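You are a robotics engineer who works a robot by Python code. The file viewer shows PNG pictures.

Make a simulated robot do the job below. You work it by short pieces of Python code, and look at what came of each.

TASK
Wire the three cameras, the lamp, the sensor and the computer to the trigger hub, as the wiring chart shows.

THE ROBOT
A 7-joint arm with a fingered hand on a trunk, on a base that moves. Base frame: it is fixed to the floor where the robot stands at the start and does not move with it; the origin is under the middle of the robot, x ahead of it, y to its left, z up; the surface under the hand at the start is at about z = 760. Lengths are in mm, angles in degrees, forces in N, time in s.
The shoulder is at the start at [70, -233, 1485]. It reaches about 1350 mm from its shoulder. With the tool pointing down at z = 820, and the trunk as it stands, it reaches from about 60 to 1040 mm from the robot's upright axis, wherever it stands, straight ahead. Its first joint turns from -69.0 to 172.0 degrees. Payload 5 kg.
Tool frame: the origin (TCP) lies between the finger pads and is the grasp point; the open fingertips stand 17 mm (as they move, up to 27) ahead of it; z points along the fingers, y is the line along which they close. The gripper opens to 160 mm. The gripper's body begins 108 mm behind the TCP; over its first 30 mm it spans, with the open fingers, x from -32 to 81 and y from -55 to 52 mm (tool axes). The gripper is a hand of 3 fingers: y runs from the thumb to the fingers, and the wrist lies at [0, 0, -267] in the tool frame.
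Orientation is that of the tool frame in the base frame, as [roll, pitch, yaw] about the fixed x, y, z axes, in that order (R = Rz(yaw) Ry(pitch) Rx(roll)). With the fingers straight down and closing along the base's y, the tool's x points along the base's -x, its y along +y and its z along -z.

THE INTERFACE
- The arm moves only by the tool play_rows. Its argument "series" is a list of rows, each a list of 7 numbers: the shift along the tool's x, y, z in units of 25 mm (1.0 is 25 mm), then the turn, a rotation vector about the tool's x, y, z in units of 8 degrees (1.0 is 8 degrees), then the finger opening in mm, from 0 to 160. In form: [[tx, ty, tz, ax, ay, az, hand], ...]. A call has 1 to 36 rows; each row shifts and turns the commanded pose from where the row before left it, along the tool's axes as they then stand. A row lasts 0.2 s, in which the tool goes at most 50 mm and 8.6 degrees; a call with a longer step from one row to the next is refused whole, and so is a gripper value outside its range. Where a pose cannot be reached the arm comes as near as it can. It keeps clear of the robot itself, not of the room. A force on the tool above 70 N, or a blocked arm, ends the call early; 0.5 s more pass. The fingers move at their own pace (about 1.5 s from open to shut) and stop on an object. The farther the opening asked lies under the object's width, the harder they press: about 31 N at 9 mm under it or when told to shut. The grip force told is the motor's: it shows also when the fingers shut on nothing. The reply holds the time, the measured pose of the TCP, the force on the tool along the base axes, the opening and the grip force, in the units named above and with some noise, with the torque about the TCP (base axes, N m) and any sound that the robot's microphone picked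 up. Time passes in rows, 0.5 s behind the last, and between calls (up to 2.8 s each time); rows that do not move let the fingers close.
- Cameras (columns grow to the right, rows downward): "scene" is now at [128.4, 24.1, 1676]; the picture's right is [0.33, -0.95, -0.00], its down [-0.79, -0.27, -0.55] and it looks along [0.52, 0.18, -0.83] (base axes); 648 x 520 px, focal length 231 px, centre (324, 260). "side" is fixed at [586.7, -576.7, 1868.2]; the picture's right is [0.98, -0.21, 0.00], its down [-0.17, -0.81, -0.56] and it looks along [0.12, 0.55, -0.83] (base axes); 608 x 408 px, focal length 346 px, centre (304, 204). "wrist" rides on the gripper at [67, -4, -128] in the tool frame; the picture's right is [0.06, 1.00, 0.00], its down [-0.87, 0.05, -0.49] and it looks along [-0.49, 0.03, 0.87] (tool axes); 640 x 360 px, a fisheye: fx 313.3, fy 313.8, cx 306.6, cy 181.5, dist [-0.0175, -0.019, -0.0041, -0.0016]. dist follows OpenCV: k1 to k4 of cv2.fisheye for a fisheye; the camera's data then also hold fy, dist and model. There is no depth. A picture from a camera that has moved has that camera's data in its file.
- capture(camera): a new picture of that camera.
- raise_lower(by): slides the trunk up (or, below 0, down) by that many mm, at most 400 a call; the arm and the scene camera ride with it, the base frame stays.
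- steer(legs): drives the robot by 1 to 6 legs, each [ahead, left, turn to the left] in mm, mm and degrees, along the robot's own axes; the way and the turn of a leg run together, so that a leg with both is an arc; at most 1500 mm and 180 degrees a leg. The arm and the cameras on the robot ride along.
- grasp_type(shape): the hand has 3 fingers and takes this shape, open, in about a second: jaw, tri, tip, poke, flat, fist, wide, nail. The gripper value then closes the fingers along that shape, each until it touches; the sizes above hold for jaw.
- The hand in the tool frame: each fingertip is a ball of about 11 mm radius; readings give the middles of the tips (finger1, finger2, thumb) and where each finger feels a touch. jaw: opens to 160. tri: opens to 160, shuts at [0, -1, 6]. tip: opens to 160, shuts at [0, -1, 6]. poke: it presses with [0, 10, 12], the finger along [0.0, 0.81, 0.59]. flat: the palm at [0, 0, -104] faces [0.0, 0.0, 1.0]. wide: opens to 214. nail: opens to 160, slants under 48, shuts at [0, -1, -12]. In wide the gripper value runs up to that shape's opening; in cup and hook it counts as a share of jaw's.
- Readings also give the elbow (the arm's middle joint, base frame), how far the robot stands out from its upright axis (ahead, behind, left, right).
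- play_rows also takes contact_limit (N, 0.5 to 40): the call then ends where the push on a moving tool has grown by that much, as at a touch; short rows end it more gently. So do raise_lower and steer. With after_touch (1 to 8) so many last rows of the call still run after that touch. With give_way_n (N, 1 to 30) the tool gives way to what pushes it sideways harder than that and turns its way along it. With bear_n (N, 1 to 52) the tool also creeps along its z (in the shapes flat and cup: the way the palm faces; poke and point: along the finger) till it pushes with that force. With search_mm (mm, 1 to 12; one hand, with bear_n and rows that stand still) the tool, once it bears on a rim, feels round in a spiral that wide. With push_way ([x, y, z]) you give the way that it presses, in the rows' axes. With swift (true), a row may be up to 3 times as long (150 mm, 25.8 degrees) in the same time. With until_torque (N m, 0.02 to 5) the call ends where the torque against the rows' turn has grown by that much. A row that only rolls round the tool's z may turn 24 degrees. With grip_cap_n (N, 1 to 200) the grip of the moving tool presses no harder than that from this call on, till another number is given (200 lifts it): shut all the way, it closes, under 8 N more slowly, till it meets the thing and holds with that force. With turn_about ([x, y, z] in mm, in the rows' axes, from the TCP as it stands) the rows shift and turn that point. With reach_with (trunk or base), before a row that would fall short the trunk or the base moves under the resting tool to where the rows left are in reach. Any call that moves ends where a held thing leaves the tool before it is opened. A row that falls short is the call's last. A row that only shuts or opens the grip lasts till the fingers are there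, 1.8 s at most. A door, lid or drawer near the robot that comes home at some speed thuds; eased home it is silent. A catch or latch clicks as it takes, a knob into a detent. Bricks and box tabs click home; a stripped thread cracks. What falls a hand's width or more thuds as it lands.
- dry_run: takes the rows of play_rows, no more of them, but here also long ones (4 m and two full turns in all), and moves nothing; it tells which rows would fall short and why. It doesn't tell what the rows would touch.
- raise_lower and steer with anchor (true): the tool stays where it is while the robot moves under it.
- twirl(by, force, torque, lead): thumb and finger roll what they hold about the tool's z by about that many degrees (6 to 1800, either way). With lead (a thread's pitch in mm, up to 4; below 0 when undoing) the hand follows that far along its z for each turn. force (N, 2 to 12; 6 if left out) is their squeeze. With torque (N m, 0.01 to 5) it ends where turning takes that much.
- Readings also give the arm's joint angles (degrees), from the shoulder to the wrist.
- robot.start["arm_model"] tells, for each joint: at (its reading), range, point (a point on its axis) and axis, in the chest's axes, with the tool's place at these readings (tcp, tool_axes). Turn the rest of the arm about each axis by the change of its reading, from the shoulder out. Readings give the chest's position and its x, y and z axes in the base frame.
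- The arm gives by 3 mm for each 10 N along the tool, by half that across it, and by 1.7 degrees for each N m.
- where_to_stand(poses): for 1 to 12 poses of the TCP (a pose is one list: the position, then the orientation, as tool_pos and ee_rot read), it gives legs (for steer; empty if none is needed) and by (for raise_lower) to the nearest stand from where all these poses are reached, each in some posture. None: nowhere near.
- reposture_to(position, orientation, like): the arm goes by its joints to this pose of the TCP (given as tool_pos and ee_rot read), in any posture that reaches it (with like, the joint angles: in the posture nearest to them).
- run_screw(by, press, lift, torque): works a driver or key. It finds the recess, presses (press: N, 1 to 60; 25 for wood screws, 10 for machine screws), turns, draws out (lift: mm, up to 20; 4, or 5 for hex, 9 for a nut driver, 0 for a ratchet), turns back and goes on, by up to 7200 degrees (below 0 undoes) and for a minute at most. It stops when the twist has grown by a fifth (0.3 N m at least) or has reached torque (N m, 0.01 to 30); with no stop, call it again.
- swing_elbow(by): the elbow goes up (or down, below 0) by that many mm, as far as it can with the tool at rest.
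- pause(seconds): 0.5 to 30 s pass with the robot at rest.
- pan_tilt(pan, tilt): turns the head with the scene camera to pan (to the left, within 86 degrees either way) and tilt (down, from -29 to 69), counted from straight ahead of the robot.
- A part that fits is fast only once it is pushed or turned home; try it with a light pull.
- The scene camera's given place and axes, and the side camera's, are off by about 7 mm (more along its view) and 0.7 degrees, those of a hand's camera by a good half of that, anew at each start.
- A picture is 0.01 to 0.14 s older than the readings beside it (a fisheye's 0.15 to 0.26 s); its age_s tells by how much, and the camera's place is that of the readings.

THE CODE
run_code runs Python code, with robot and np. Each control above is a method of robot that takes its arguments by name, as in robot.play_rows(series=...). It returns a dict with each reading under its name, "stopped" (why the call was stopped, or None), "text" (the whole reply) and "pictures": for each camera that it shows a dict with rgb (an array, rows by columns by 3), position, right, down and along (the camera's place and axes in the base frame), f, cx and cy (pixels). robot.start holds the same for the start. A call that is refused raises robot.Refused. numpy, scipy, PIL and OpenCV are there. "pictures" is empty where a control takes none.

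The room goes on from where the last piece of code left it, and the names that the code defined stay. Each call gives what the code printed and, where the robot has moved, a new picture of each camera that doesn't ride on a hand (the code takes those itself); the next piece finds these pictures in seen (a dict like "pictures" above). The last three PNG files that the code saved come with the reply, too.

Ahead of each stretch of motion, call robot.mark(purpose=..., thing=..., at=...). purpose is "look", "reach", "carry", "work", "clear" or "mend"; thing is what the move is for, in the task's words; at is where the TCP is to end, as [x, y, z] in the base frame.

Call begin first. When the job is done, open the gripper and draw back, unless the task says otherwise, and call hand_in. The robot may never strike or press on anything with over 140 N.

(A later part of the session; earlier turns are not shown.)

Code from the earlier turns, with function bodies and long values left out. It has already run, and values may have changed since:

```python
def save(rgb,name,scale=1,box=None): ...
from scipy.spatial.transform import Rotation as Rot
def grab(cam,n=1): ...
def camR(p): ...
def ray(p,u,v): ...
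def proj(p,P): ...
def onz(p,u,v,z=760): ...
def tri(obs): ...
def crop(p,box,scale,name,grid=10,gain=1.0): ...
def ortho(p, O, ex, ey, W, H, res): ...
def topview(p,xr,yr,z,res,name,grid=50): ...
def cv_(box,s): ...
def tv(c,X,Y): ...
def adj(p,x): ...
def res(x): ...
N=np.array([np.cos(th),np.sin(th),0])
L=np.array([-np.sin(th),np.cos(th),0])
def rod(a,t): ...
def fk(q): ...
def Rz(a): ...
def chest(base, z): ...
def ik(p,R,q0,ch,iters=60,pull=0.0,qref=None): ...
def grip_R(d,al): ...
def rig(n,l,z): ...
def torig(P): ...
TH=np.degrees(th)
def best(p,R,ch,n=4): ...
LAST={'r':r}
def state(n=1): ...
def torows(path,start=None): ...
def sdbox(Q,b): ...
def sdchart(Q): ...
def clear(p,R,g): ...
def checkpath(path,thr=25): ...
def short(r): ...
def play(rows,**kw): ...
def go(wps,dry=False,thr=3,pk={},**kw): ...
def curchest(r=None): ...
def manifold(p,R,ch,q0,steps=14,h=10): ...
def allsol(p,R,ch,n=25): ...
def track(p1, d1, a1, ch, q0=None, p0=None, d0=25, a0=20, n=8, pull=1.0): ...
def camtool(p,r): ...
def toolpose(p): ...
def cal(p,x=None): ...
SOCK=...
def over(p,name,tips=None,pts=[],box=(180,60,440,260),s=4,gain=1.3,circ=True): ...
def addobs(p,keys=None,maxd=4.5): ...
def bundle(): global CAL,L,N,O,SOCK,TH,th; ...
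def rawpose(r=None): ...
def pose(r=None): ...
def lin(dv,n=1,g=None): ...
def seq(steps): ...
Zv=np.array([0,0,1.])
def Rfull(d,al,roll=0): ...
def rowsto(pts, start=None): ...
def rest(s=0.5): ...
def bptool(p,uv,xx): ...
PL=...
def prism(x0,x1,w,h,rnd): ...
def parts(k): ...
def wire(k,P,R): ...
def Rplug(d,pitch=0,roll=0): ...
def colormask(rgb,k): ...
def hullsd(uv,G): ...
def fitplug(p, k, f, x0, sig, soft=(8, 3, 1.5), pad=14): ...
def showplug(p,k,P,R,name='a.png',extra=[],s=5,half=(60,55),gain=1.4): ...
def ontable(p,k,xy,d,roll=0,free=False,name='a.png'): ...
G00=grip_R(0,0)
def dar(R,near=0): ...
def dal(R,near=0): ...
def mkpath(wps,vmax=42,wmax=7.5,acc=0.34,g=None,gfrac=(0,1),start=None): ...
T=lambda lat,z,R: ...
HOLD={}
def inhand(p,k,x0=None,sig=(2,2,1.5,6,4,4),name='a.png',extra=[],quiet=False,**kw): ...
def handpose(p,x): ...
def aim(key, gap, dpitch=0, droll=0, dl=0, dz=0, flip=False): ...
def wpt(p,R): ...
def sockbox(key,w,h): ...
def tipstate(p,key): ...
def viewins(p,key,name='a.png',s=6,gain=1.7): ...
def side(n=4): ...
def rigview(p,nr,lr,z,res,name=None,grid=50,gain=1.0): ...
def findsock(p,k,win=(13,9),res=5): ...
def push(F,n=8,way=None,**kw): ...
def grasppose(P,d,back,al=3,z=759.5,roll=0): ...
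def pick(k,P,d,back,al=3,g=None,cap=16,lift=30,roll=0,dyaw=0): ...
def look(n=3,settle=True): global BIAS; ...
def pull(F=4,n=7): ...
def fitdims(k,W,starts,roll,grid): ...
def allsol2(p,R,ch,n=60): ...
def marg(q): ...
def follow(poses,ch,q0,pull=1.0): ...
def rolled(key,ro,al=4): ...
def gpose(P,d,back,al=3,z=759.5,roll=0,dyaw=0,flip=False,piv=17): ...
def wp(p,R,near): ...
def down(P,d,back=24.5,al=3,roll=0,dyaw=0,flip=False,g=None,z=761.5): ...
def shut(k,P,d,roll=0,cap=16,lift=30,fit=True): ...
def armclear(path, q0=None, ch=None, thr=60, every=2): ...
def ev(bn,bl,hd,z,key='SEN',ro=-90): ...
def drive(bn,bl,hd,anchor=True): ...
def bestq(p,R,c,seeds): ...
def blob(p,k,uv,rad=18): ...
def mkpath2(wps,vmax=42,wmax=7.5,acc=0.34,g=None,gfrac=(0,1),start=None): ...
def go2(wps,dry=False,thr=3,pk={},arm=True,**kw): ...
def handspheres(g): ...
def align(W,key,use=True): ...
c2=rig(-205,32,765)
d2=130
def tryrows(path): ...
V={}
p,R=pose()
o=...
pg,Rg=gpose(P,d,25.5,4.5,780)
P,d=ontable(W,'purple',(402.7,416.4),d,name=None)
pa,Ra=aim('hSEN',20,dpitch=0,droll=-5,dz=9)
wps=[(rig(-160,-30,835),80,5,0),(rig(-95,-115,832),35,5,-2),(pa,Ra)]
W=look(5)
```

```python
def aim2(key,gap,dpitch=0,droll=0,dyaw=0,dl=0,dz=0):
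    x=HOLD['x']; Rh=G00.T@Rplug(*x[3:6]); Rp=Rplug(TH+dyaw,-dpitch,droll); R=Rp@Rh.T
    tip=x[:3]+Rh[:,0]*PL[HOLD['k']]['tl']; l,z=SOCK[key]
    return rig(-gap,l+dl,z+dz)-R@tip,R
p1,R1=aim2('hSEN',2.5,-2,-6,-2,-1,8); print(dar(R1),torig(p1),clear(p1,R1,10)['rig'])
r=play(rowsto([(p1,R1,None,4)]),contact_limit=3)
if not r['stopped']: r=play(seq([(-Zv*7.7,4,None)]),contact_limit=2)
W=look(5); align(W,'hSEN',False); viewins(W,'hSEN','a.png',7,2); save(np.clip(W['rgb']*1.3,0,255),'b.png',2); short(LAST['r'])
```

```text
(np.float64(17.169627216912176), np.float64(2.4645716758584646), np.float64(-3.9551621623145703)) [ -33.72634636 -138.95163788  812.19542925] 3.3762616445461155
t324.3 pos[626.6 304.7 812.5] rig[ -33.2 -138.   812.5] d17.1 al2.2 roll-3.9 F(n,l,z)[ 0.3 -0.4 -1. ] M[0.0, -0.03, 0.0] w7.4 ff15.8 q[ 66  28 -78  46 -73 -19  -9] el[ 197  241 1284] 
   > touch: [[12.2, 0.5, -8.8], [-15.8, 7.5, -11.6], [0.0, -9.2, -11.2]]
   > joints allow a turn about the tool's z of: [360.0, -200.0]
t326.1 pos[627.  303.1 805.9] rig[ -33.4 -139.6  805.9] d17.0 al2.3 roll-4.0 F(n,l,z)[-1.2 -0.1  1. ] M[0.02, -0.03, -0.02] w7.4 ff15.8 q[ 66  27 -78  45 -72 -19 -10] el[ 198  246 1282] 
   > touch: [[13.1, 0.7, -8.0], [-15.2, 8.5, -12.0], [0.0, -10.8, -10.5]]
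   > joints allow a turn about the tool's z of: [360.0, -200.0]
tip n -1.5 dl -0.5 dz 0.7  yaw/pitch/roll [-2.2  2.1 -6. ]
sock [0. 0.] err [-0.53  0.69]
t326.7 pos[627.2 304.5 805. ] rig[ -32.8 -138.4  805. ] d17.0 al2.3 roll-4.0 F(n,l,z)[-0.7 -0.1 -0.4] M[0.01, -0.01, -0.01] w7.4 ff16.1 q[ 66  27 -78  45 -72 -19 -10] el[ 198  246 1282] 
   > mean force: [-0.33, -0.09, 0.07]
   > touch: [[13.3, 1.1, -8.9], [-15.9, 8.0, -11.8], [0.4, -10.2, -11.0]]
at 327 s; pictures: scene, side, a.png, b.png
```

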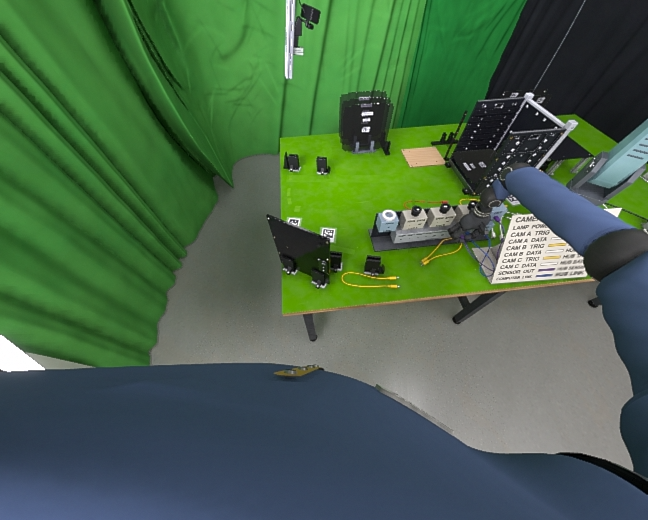

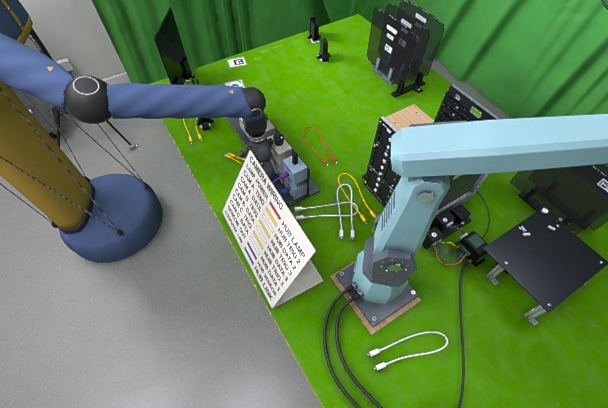

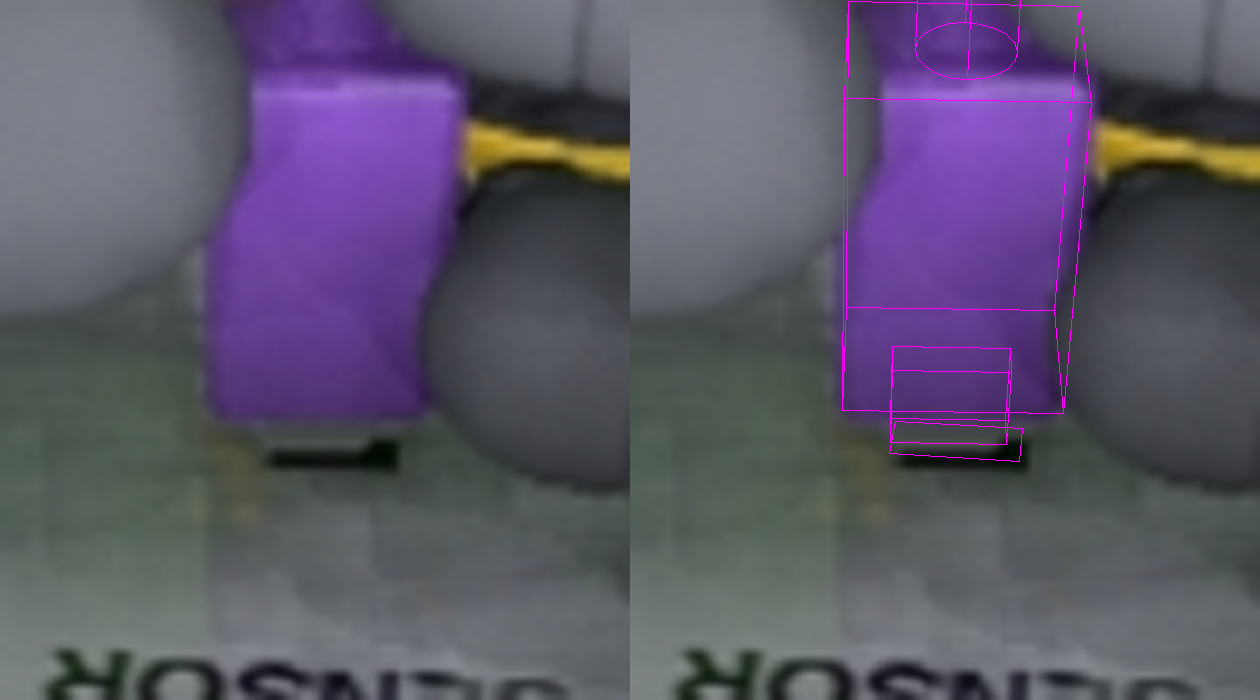

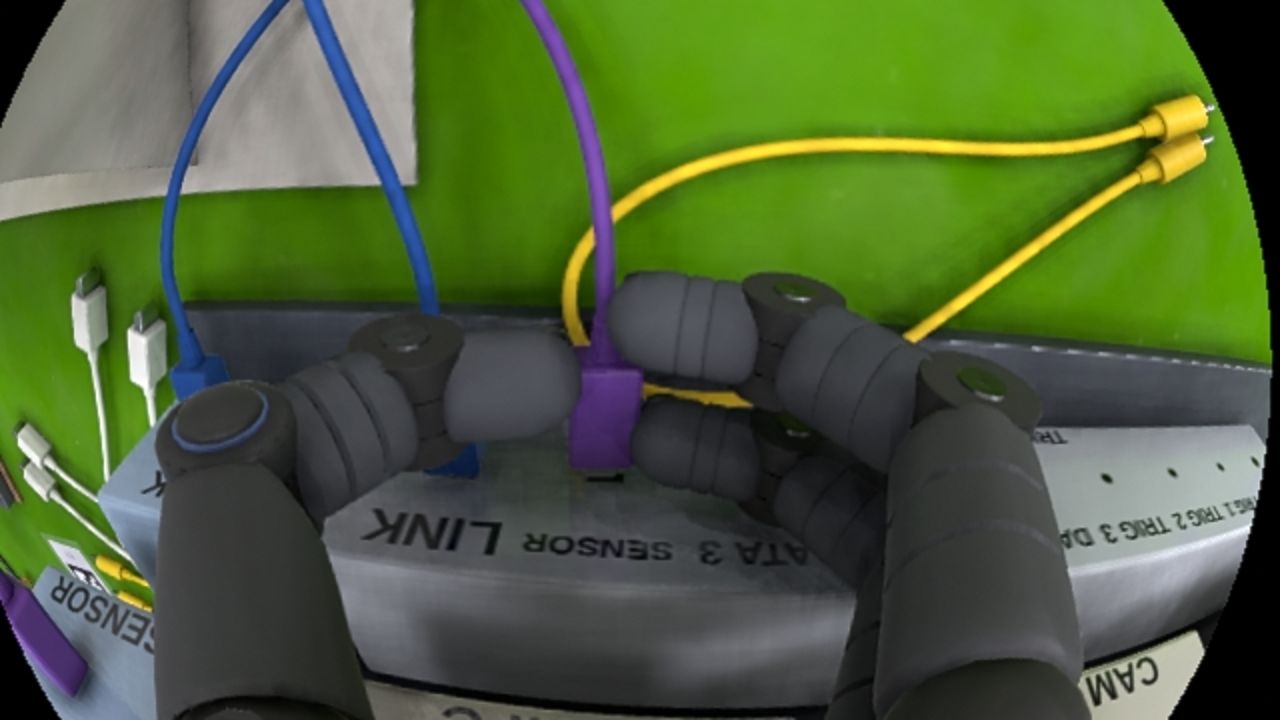

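```python
robot.mark(purpose='work',thing='purple plug into HUB SENSOR',at=[float(v) for v in pose()[0]+N*9])
r=play(seq([(L*1.3,1,None),(N*6,3,None)]),contact_limit=3.5)
W=look(5); align(W,'hSEN',False); viewins(W,'hSEN','a.png',7,2.2); short(LAST['r'])
```

```text
t328.3 pos[630.3 307.1 803.9] rig[ -29.  -137.   803.9] d17.1 al2.2 roll-3.8 F(n,l,z)[-1.1  0.1 -0.1] M[0.02, -0.02, 0.04] w7.3 ff16.4 q[ 66  27 -78  44 -72 -19 -10] el[ 198  250 1283] STOP:stopped in row 4: the force on the tool changed by as much as was asked; the commanded pose now lies on the row's line, as far along as the tool got
   > touch: [[13.5, 1.3, -8.4], [-14.3, 7.8, -11.6], [0.6, -9.8, -10.5]]
   > joints allow a turn about the tool's z of: [360.0, -200.0]
   > stopped in row 4: the force on the tool changed by as much as was asked; the commanded pose now lies on the row's line, as far along as the tool got
tip n -0.0 dl -1.0 dz 0.8  yaw/pitch/roll [-2.3  2.2 -6.1]
sock [0. 0.] err [-0.99  0.78]
t329.2 pos[628.7 304.7 805.1] rig[ -31.2 -138.8  805.1] d17.1 al2.2 roll-3.8 F(n,l,z)[-0.5  0.3 -0.1] M[0.0, 0.03, 0.0] w7.5 ff15.9 q[ 66  27 -78  44 -72 -19 -10] el[ 197  249 1283] 
   > mean force: [-0.69, -0.2, 0.34]
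   > touch: [[13.6, 1.1, -8.9], [-15.1, 8.3, -12.8], [0.3, -8.5, -11.6]]
at 333 s; pictures: scene, side, a.png
```

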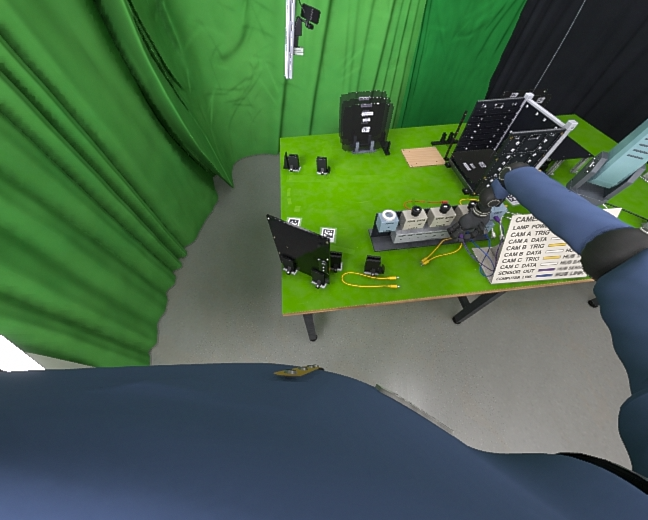

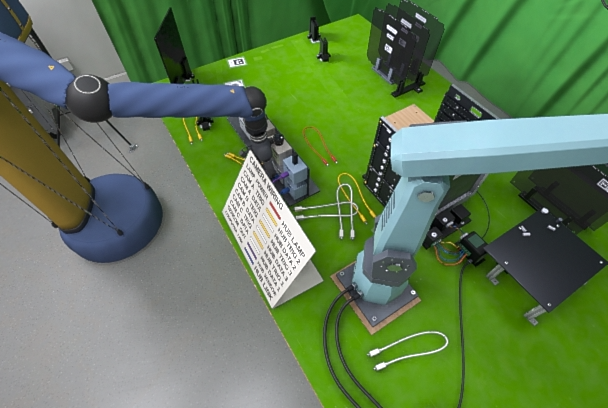

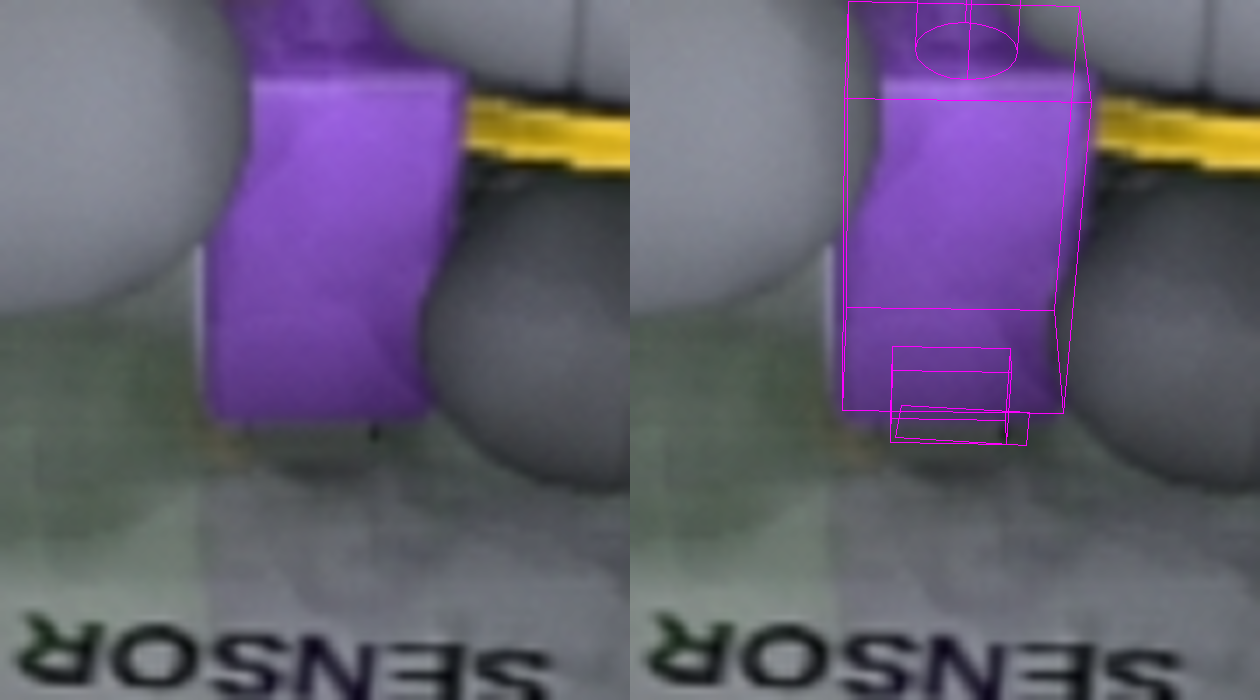

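```python
r=play(seq([(-Zv*1.1-N*0.3,1,None)]))
r=push(14,8,search_mm=2.0,grip_cap_n=22)
W=look(5); align(W,'hSEN',False); x=inhand(W,'purple',HOLD['x'],sig=(3,2,1.0,10,1.5,3),name=None); viewins(W,'hSEN','a.png',7,2.2); short(LAST['r'])
```

```text
t336.9 pos[629.1 305.8 805. ] rig[ -30.5 -137.9  805. ] d17.1 al2.2 roll-4.0 F(n,l,z)[-2.1  0.   1.2] M[-0.01, -0.05, -0.02] w7.0 ff15.7 q[ 66  27 -78  44 -72 -19 -10] el[ 199  250 1283] 
   > touch: [[12.2, 1.1, -5.7], [-15.1, 8.5, -11.6], [-0.7, -8.8, -9.2]]
   > joints allow a turn about the tool's z of: [360.0, -200.0]
t353.9 pos[629.  306.3 803.4] rig[ -30.4 -137.4  803.4] d15.7 al2.3 roll-5.1 F(n,l,z)[-5.6 -0.4  0.1] M[-0.06, -0.08, -0.04] w4.5 ff21.7 q[ 66  26 -78  44 -72 -21  -8] el[ 198  253 1283] 
   > mean force: [-4.82, -1.54, 0.91]
   > touch: [[12.0, 1.2, -4.0], [-14.6, 8.3, -10.7], [-2.4, -8.7, -8.1]]
   > joints allow a turn about the tool's z of: [360.0, -200.0]
   > the tool went since the first touch: [0.8, 1.7, -1.5]
tip n 1.8 dl 0.8 dz -0.4  yaw/pitch/roll [-3.7  2.1 -7.2]
sock [0. 0.] err [ 0.75 -0.43]
in hand [-21.5  -0.5  -6.7   2.5   4.2  -4.7] rms 0.063
t354.4 pos[629.6 307.5 803.8] rig[ -29.4 -136.4  803.8] d15.7 al2.3 roll-5.1 F(n,l,z)[-4.3  0.6 -0.9] M[-0.04, -0.03, 0.02] w4.5 ff21.7 q[ 66  26 -78  44 -72 -21  -8] el[ 199  256 1283] 
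   > mean force: [-4.33, -1.23, -0.32]
   > touch: [[12.2, 1.2, -3.6], [-15.1, 8.9, -11.7], [-1.8, -8.8, -8.4]]
at 354 s; pictures: scene, side, a.png
```

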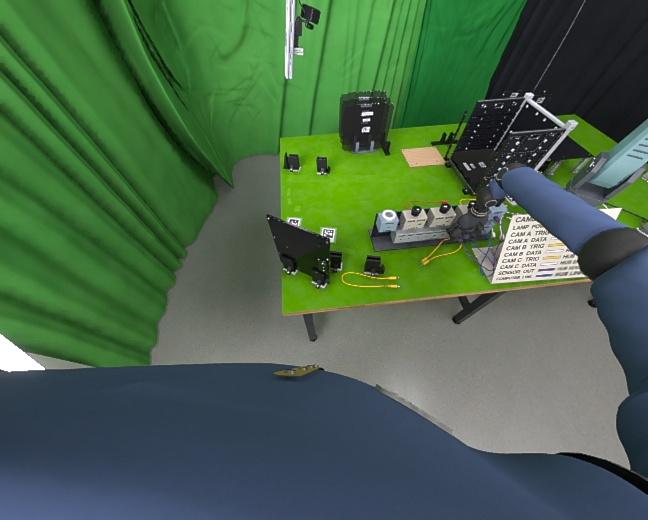

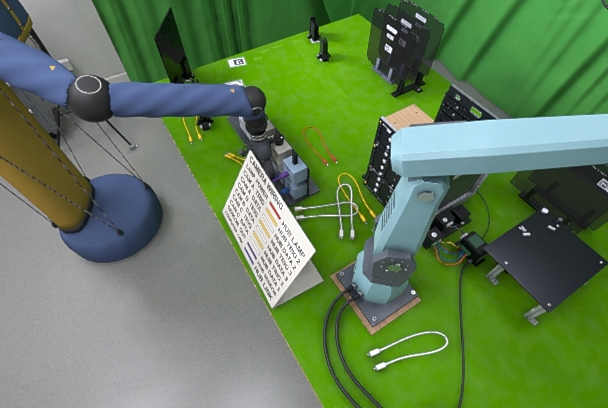

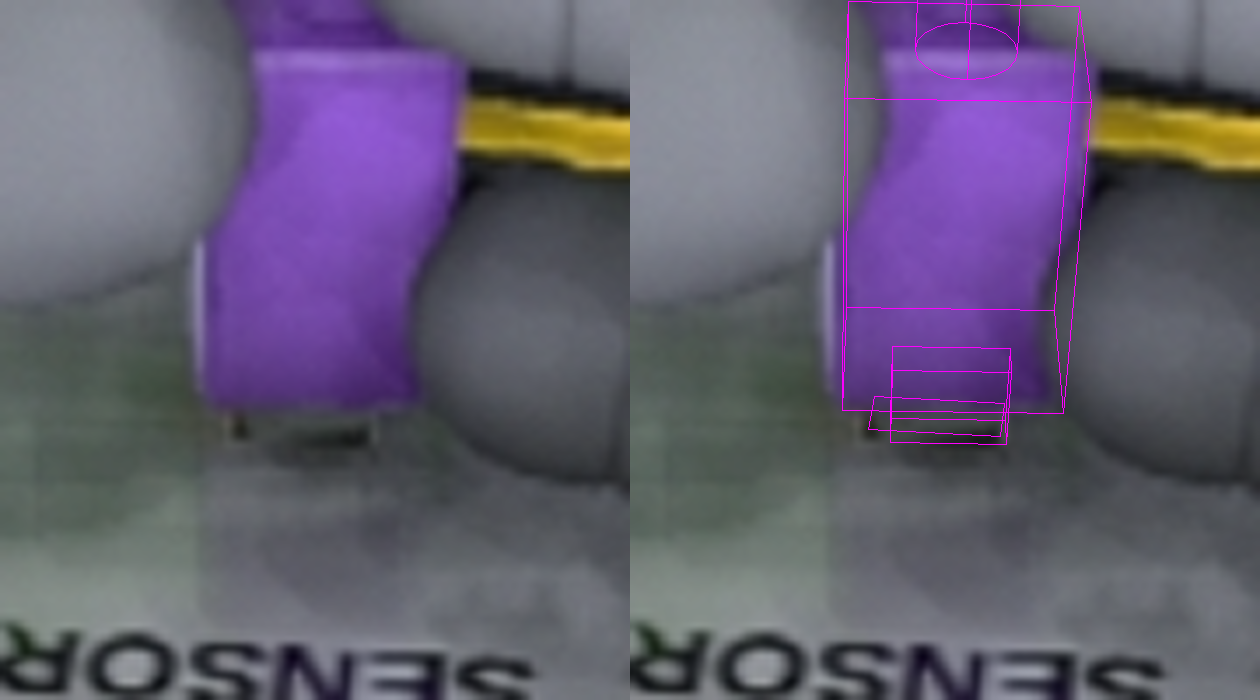

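```python
def tipw(p,R):
    x=HOLD['x']; Rh=G00.T@Rplug(*x[3:6]); return p+R@(x[:3]+Rh[:,0]*PL[HOLD['k']]['tl'])
def rel(steps):
    # steps: (shift, (droll,dpitch_up,dyaw), nrows) about the held plug's tip, rig axes
    p,R=pose(); pts=[]
    for dv,(ro,pi,ya),n in steps:
        T=tipw(p,R); dR=Rot.from_rotvec(np.radians(N*ro-L*pi+Zv*ya)).as_matrix(); p=T+dR@(p-T)+np.asarray(dv,float); R=dR@R; pts.append((p,R,None,n))
    return rowsto(pts)
HOLD['x']=np.array([-23.0,-0.9,-5.2,1.0,4.4,-4.5])
r=play(rel([(-N*3,(0,0,0),1),(-L*0.5+Zv*0.3,(5,0,1),3)]))
W=look(5); align(W,'hSEN',False); viewins(W,'hSEN','a.png',7,2.2); short(LAST['r'])
```

```text
t355.7 pos[626.6 305.5 804. ] rig[ -32.9 -137.2  804. ] d16.3 al2.1 roll-0.3 F(n,l,z)[-3.9  0.6  0.6] M[-0.12, 0.0, -0.09] w3.8 ff22.0 q[ 66  26 -76  41 -73 -16 -12] el[ 200  255 1281] 
   > touch: [[11.6, 1.2, -3.5], [-15.1, 8.1, -9.8], [-2.4, -13.5, -8.1]]
   > joints allow a turn about the tool's z of: [360.0, -200.0]
tip n -1.2 dl 1.6 dz 0.1  yaw/pitch/roll [-2.8  2.2 -4.7]
sock [0. 0.] err [1.61 0.06]
t356.2 pos[627.9 308.1 804. ] rig[ -30.8 -135.3  804. ] d16.3 al2.1 roll-0.2 F(n,l,z)[-3.   0.7  0. ] M[-0.14, 0.02, -0.11] w3.8 ff21.7 q[ 66  26 -76  41 -73 -16 -12] el[ 200  255 1281] 
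   > mean force: [-3.65, -0.69, -0.07]
   > touch: [[11.8, 0.8, -3.5], [-14.9, 7.6, -10.4], [-1.9, -12.6, -8.2]]
at 356 s; pictures: scene, side, a.png
```

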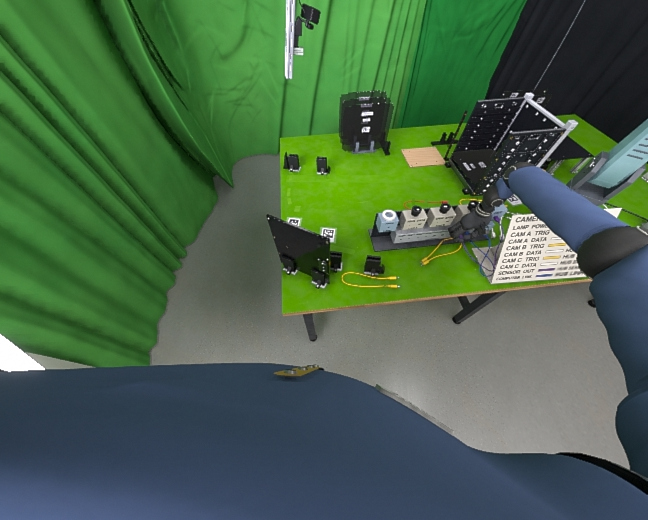

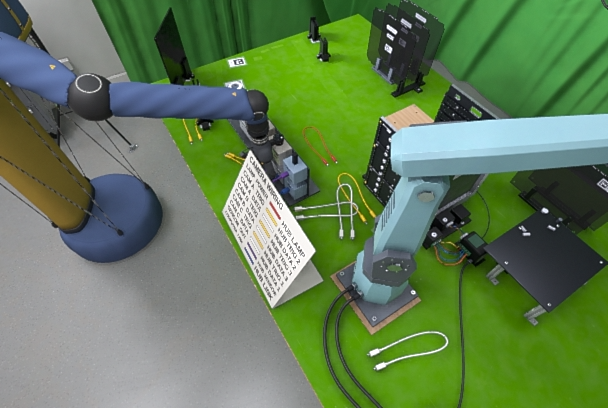

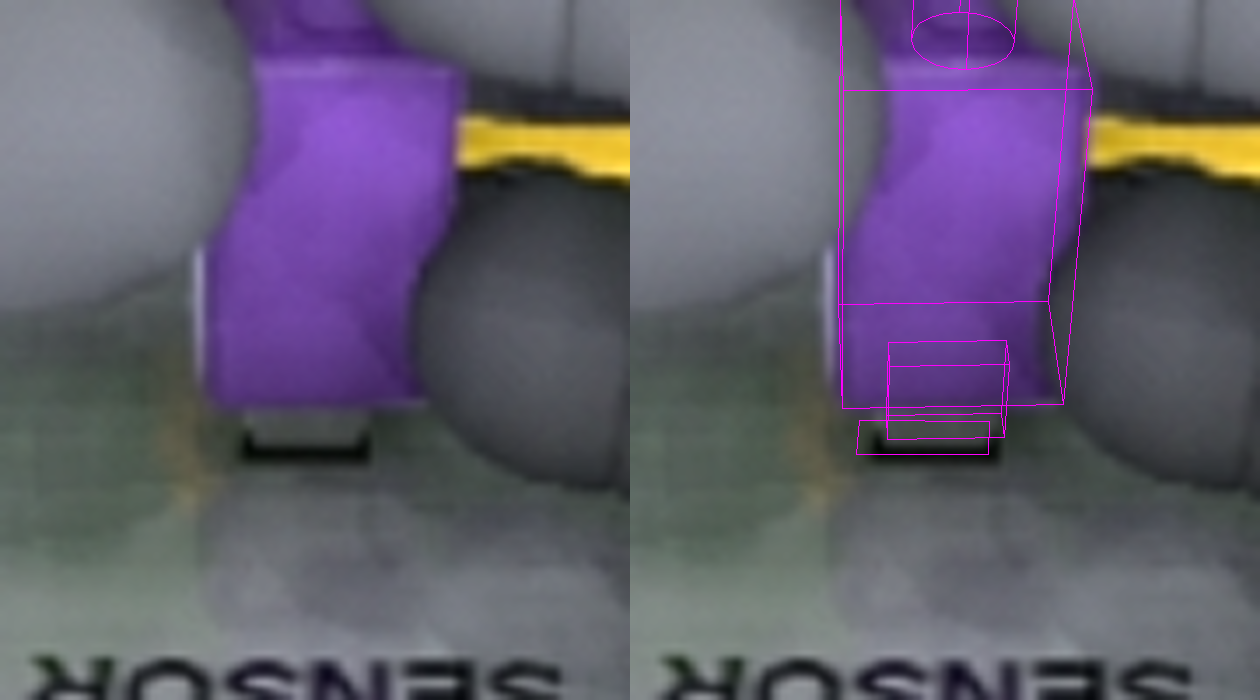

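```python
r=play(rel([(N*0.0,(-1.8,0,-1.2),2),(N*2.0-Zv*0.2,(0,0,0),2)]))
W=look(5); align(W,'hSEN',False); viewins(W,'hSEN','a.png',7,2.2); short(LAST['r'])
```

```text
t357.2 pos[628.5 309.9 804.6] rig[ -29.7 -133.8  804.6] d15.2 al2.3 roll-2.2 F(n,l,z)[-4.9 -0.7  0.6] M[-0.14, 0.0, -0.1] w3.8 ff21.6 q[ 66  26 -76  42 -72 -18 -10] el[ 202  255 1280] 
   > touch: [[10.9, 0.3, -4.4], [-15.4, 8.8, -10.2], [-2.7, -8.6, -7.6]]
   > joints allow a turn about the tool's z of: [360.0, -200.0]
tip n -0.9 dl -0.4 dz 0.7  yaw/pitch/roll [-4.   2.  -6.9]
sock [0. 0.] err [-0.42  0.68]
t357.7 pos[628.8 306.6 804.5] rig[ -30.5 -136.9  804.5] d15.2 al2.3 roll-2.2 F(n,l,z)[-4.6  0.1  0.9] M[-0.12, -0.01, -0.13] w4.1 ff21.8 q[ 66  26 -76  42 -72 -18 -10] el[ 198  253 1279] 
   > mean force: [-5.0, -1.65, 0.35]
   > touch: [[10.3, 0.6, -4.4], [-15.0, 8.5, -9.7], [-2.0, -9.2, -8.1]]
at 358 s; pictures: scene, side, a.png
```

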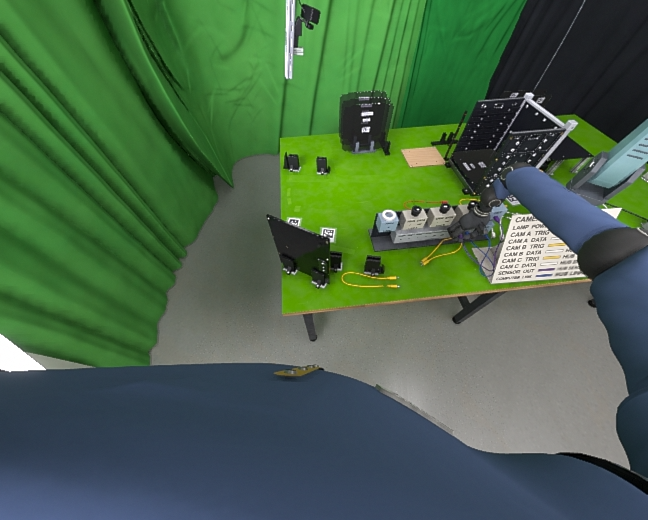

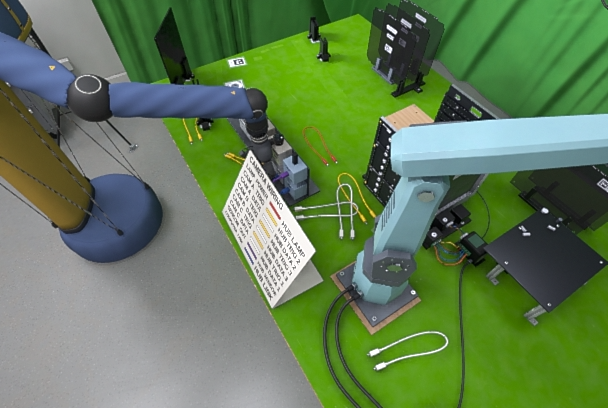

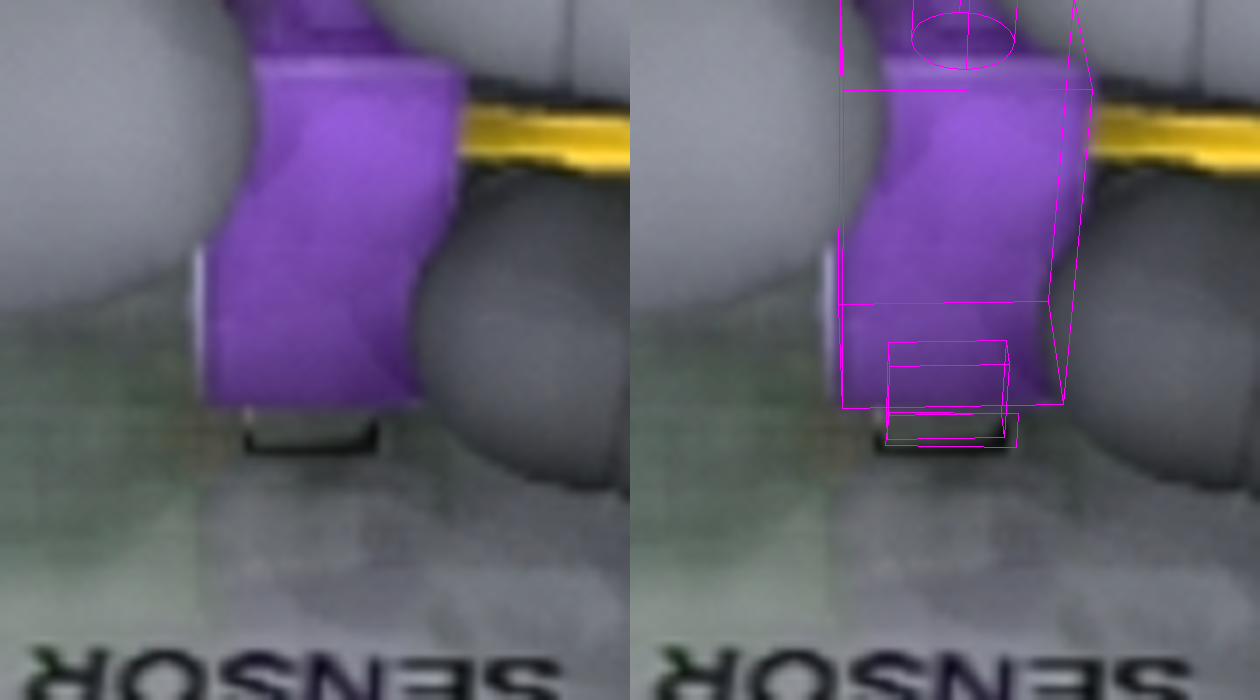

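```python
PLb=PL['blue']; Pb=rig(0,*SOCK['hLINK']); 
im=over(W,'a.png',None,wire('blue',Pb,Rplug(TH)),box=(150,130,340,270),s=6,gain=1.8)
print(LAST['r']['text'])
t,R=cal(W)['tool']
for c in[(0,8,5.85),(-27,8,5.85),(-27,-8,5.85),(-37,0,3.3)]: print(c,(R.T@(rig(c[0],SOCK['hLINK'][0]+c[1],SOCK['hLINK'][1]+c[2])-t)).round(1))
```

```text
time_s: 357.7
tool_pos: [627.0, 307.7, 803.4]
ee_rot: [-177.8, 2.3, -164.7]
wrist_force: [-4.3, -1.5, 0.9]
mean force: [-5.0, -1.65, 0.35]
moment: [-0.12, -0.01, -0.13]
width: 4.1
finger_force: 21.8
shape: nail
fingertips: [[14.8, 9.2, -10.9], [-15.3, 15.2, -10.6], [-0.1, -16.8, -12.4]]
touch: [[10.3, 0.6, -4.4], [-15.0, 8.5, -9.7], [-2.0, -9.2, -8.1]]
joint angles: [66.0, 26.4, -76.4, 42.3, -72.4, -18.0, -9.7]
elbow: [198.1, 252.8, 1279.4]
trunk travel left (down, up): [-873.0, 67.0]
robot x, y, heading: [-310.9, 749.1, -4.8]
stands out: [1012.0, 280.0, 280.0, 540.0]
chest position: [-302.2, 741.5, 1483.5]
chest axes: [[0.9965, -0.0834, -0.0051], [0.0834, 0.9965, 0.0041], [0.0047, -0.0045, 1.0]]
head pan, tilt: [19.0, 56.4]
(0, 8, 5.85) [-33.7 -32.4  -8.4]
(-27, 8, 5.85) [ -6.9 -34.7  -9.4]
(-27, -8, 5.85) [ -8.2 -50.6  -8.7]
(-37, 0, 3.3) [  2.5 -43.4  -6.9]
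at 358 s; pictures: a.png
```

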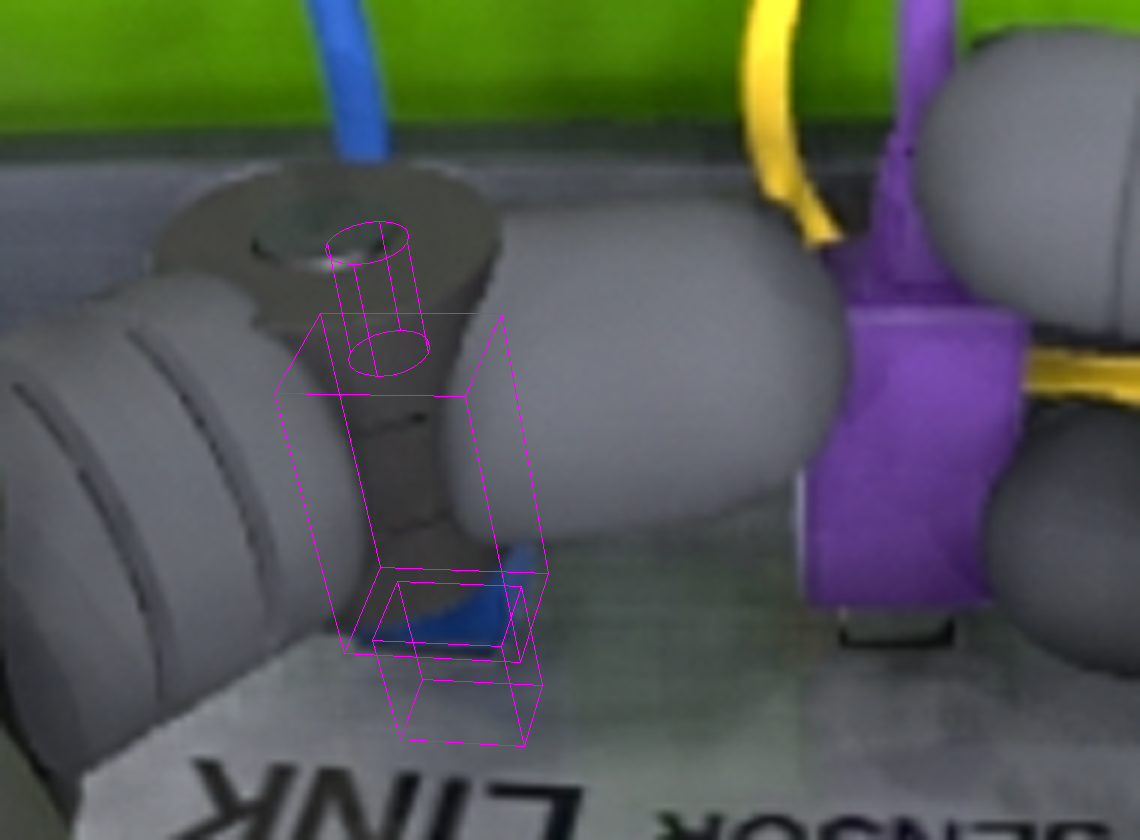

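```python
r=push(12,6)
W=look(5); align(W,'hSEN',False); viewins(W,'hSEN','a.png',7,2.2); short(LAST['r'])
```

```text
t359.0 pos[631.8 308.7 804.1] rig[ -27.  -136.   804.1] d15.3 al2.3 roll-2.3 F(n,l,z)[-10.3   1.2   1.4] M[-0.13, -0.12, -0.01] w4.1 ff21.8 q[ 66  26 -76  42 -72 -18 -10] el[ 202  258 1281] 
   > mean force: [-9.56, -2.37, 1.84]
   > touch: [[12.0, 0.4, -3.5], [-15.1, 8.3, -10.1], [-1.2, -9.2, -8.9]]
   > joints allow a turn about the tool's z of: [360.0, -200.0]
tip n 2.0 dl -0.1 dz 1.2  yaw/pitch/roll [-3.8  2.  -6.8]
sock [0. 0.] err [-0.08  1.17]
t359.5 pos[631.4 307.8 804.9] rig[ -27.7 -136.7  804.9] d15.3 al2.3 roll-2.3 F(n,l,z)[-12.3   1.2   2.8] M[-0.13, -0.14, -0.01] w4.1 ff22.3 q[ 66  26 -76  42 -72 -18 -10] el[ 202  258 1281] 
   > mean force: [-11.52, -2.61, 2.46]
   > touch: [[11.6, 1.0, -3.4], [-14.6, 8.0, -9.8], [-2.0, -9.1, -7.7]]
at 360 s; pictures: scene, side, a.png
```

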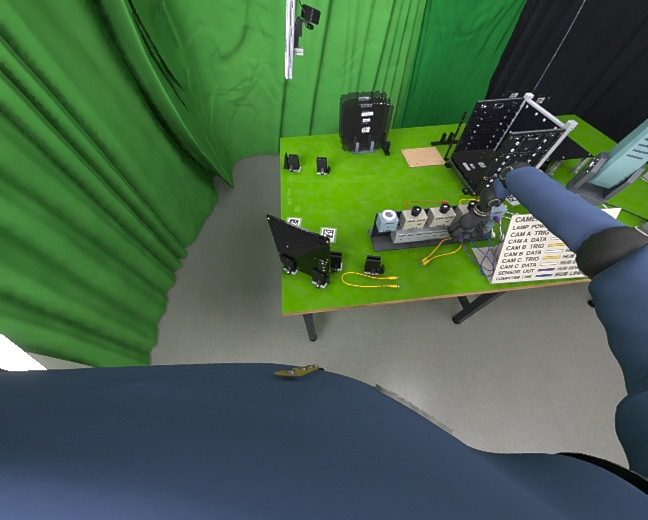

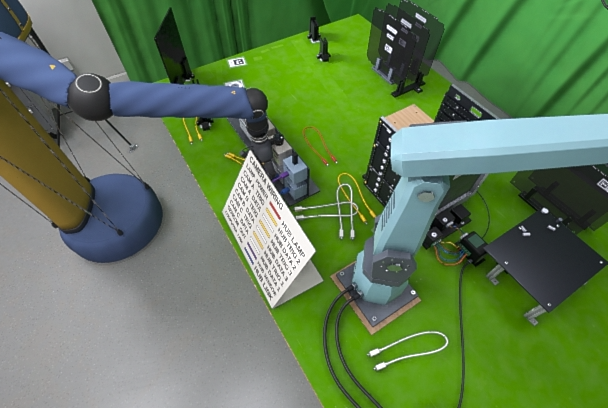

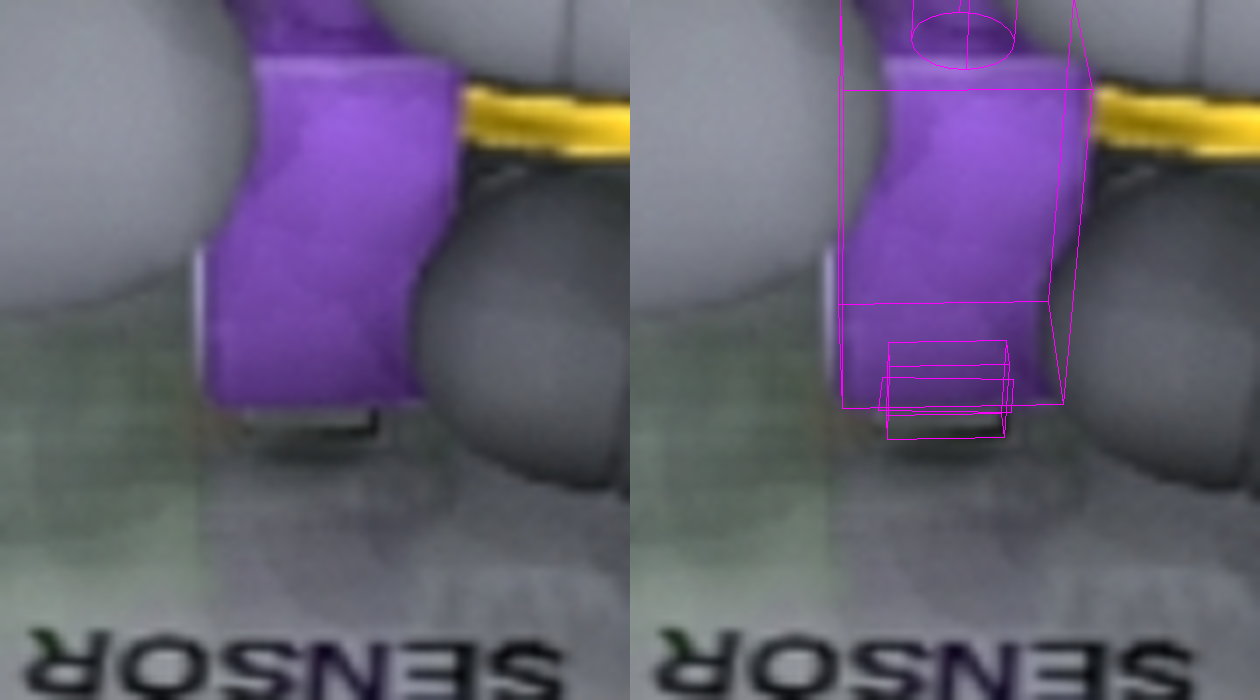

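```python
def pushrows(rows,F,**kw):
    p,R=pose(); w=R.T@N
    return play(rows,bear_n=F,push_way=[float(v) for v in w],**kw)
r=pushrows(rel([(0*N,(-4.5,1.2,4),5),(0*N,(0,0,0),3)]),11)
W=look(5); align(W,'hSEN',False); x=inhand(W,'purple',HOLD['x'],sig=(3,2,1.0,10,2.5,4),name=None); viewins(W,'hSEN','a.png',7,2.2); short(LAST['r'])
```

```text
t361.4 pos[630.9 304.9 804.5] rig[ -29.1 -139.3  804.5] d19.1 al3.6 roll-6.4 F(n,l,z)[-13.    0.6   0.4] M[0.03, -0.03, -0.04] w4.1 ff22.0 q[ 66  28 -78  47 -70 -21 -11] el[ 194  237 1279] 
   > mean force: [-10.43, -3.55, 0.1]
   > touch: [[11.6, 0.5, -4.0], [-14.9, 6.1, -10.5], [-1.7, -9.2, -9.2]]
   > joints allow a turn about the tool's z of: [360.0, -200.0]
tip n 0.4 dl -0.1 dz 0.1  yaw/pitch/roll [ -0.    0.8 -10.9]
sock [0. 0.] err [-0.15  0.06]
in hand [-21.8  -1.1  -6.    0.6   3.   -4.5] rms 0.034
t361.9 pos[630.8 304.9 803.2] rig[ -29.2 -139.2  803.2] d19.1 al3.6 roll-6.4 F(n,l,z)[-11.8   0.5   0.3] M[0.01, -0.02, -0.03] w4.1 ff22.2 q[ 66  28 -78  47 -70 -21 -11] el[ 194  237 1279] 
   > mean force: [-11.72, -2.83, -0.08]
   > touch: [[12.0, 0.7, -4.1], [-14.9, 6.6, -11.6], [-1.2, -8.9, -8.8]]
at 362 s; pictures: scene, side, a.png
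```

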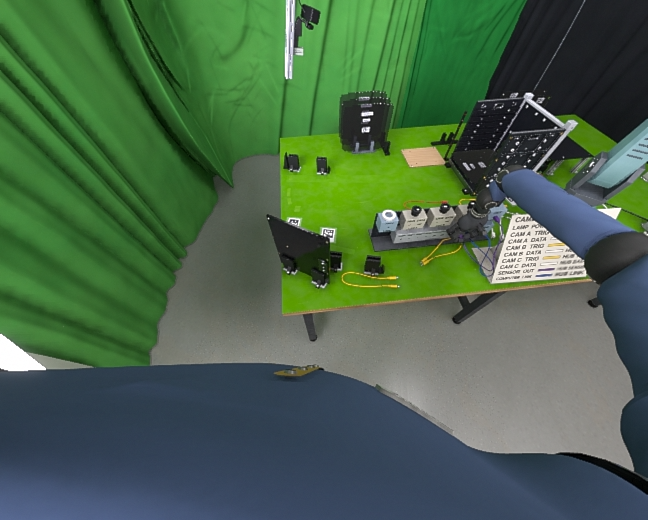

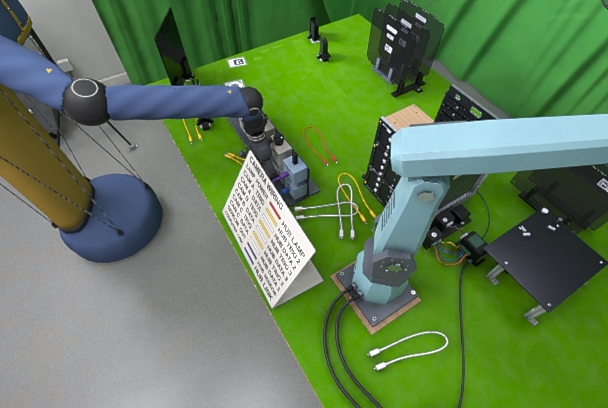

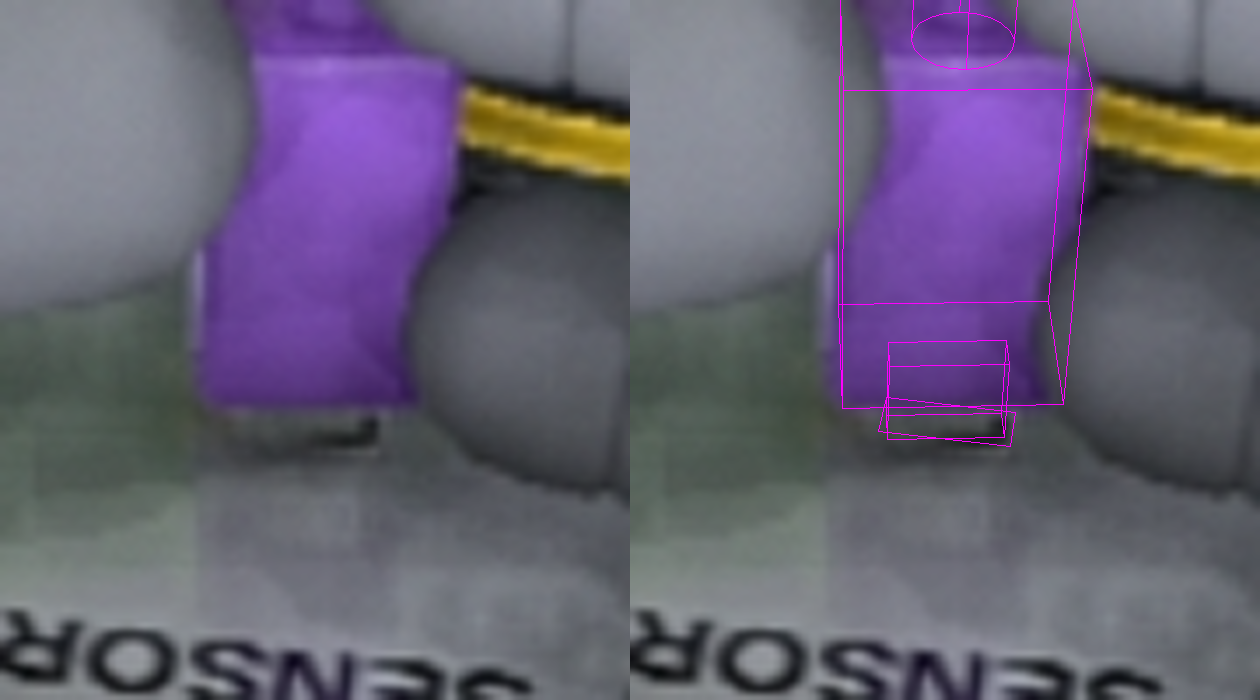

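```python
def wrench(r=None):
    r=r or LAST['r']; F=np.array(r.get('mean force',r['wrist_force']),float); M=np.array(r['moment'],float)
    f=np.array([F@N,F@L,F[2]]); m=np.array([M@N,M@L,M[2]]); print('F nlz',f.round(1),'M nlz',m.round(2)); return f,m
r=pushrows(rel([(-Zv*0.8,(4.5,0,0),4),(0*N,(0,0,0),4)]),13)
W=look(5); align(W,'hSEN',False); viewins(W,'hSEN','a.png',7,2.2); wrench()
```

```text
t363.8 pos[631.  305.3 803.5] rig[ -28.9 -138.9  803.5] d19.1 al3.6 roll-2.2 F(n,l,z)[-10.6   2.6   5.1] M[-0.2, -0.11, 0.02] w4.1 ff22.2 q[ 66  27 -77  43 -71 -17 -14] el[ 198  247 1280] 
   > mean force: [-13.19, -2.01, 3.28]
   > touch: [[12.1, 0.5, -4.4], [-15.3, 8.6, -10.0], [-1.2, -9.9, -7.6]]
   > joints allow a turn about the tool's z of: [360.0, -190.0]
tip n 2.1 dl 0.3 dz -0.2  yaw/pitch/roll [-0.1  0.9 -6.8]
sock [0. 0.] err [ 0.33 -0.17]
F nlz [-11.8   2.6   4.7] M nlz [-0.24 -0.04  0.01]
at 364 s; pictures: scene, side, a.png
```

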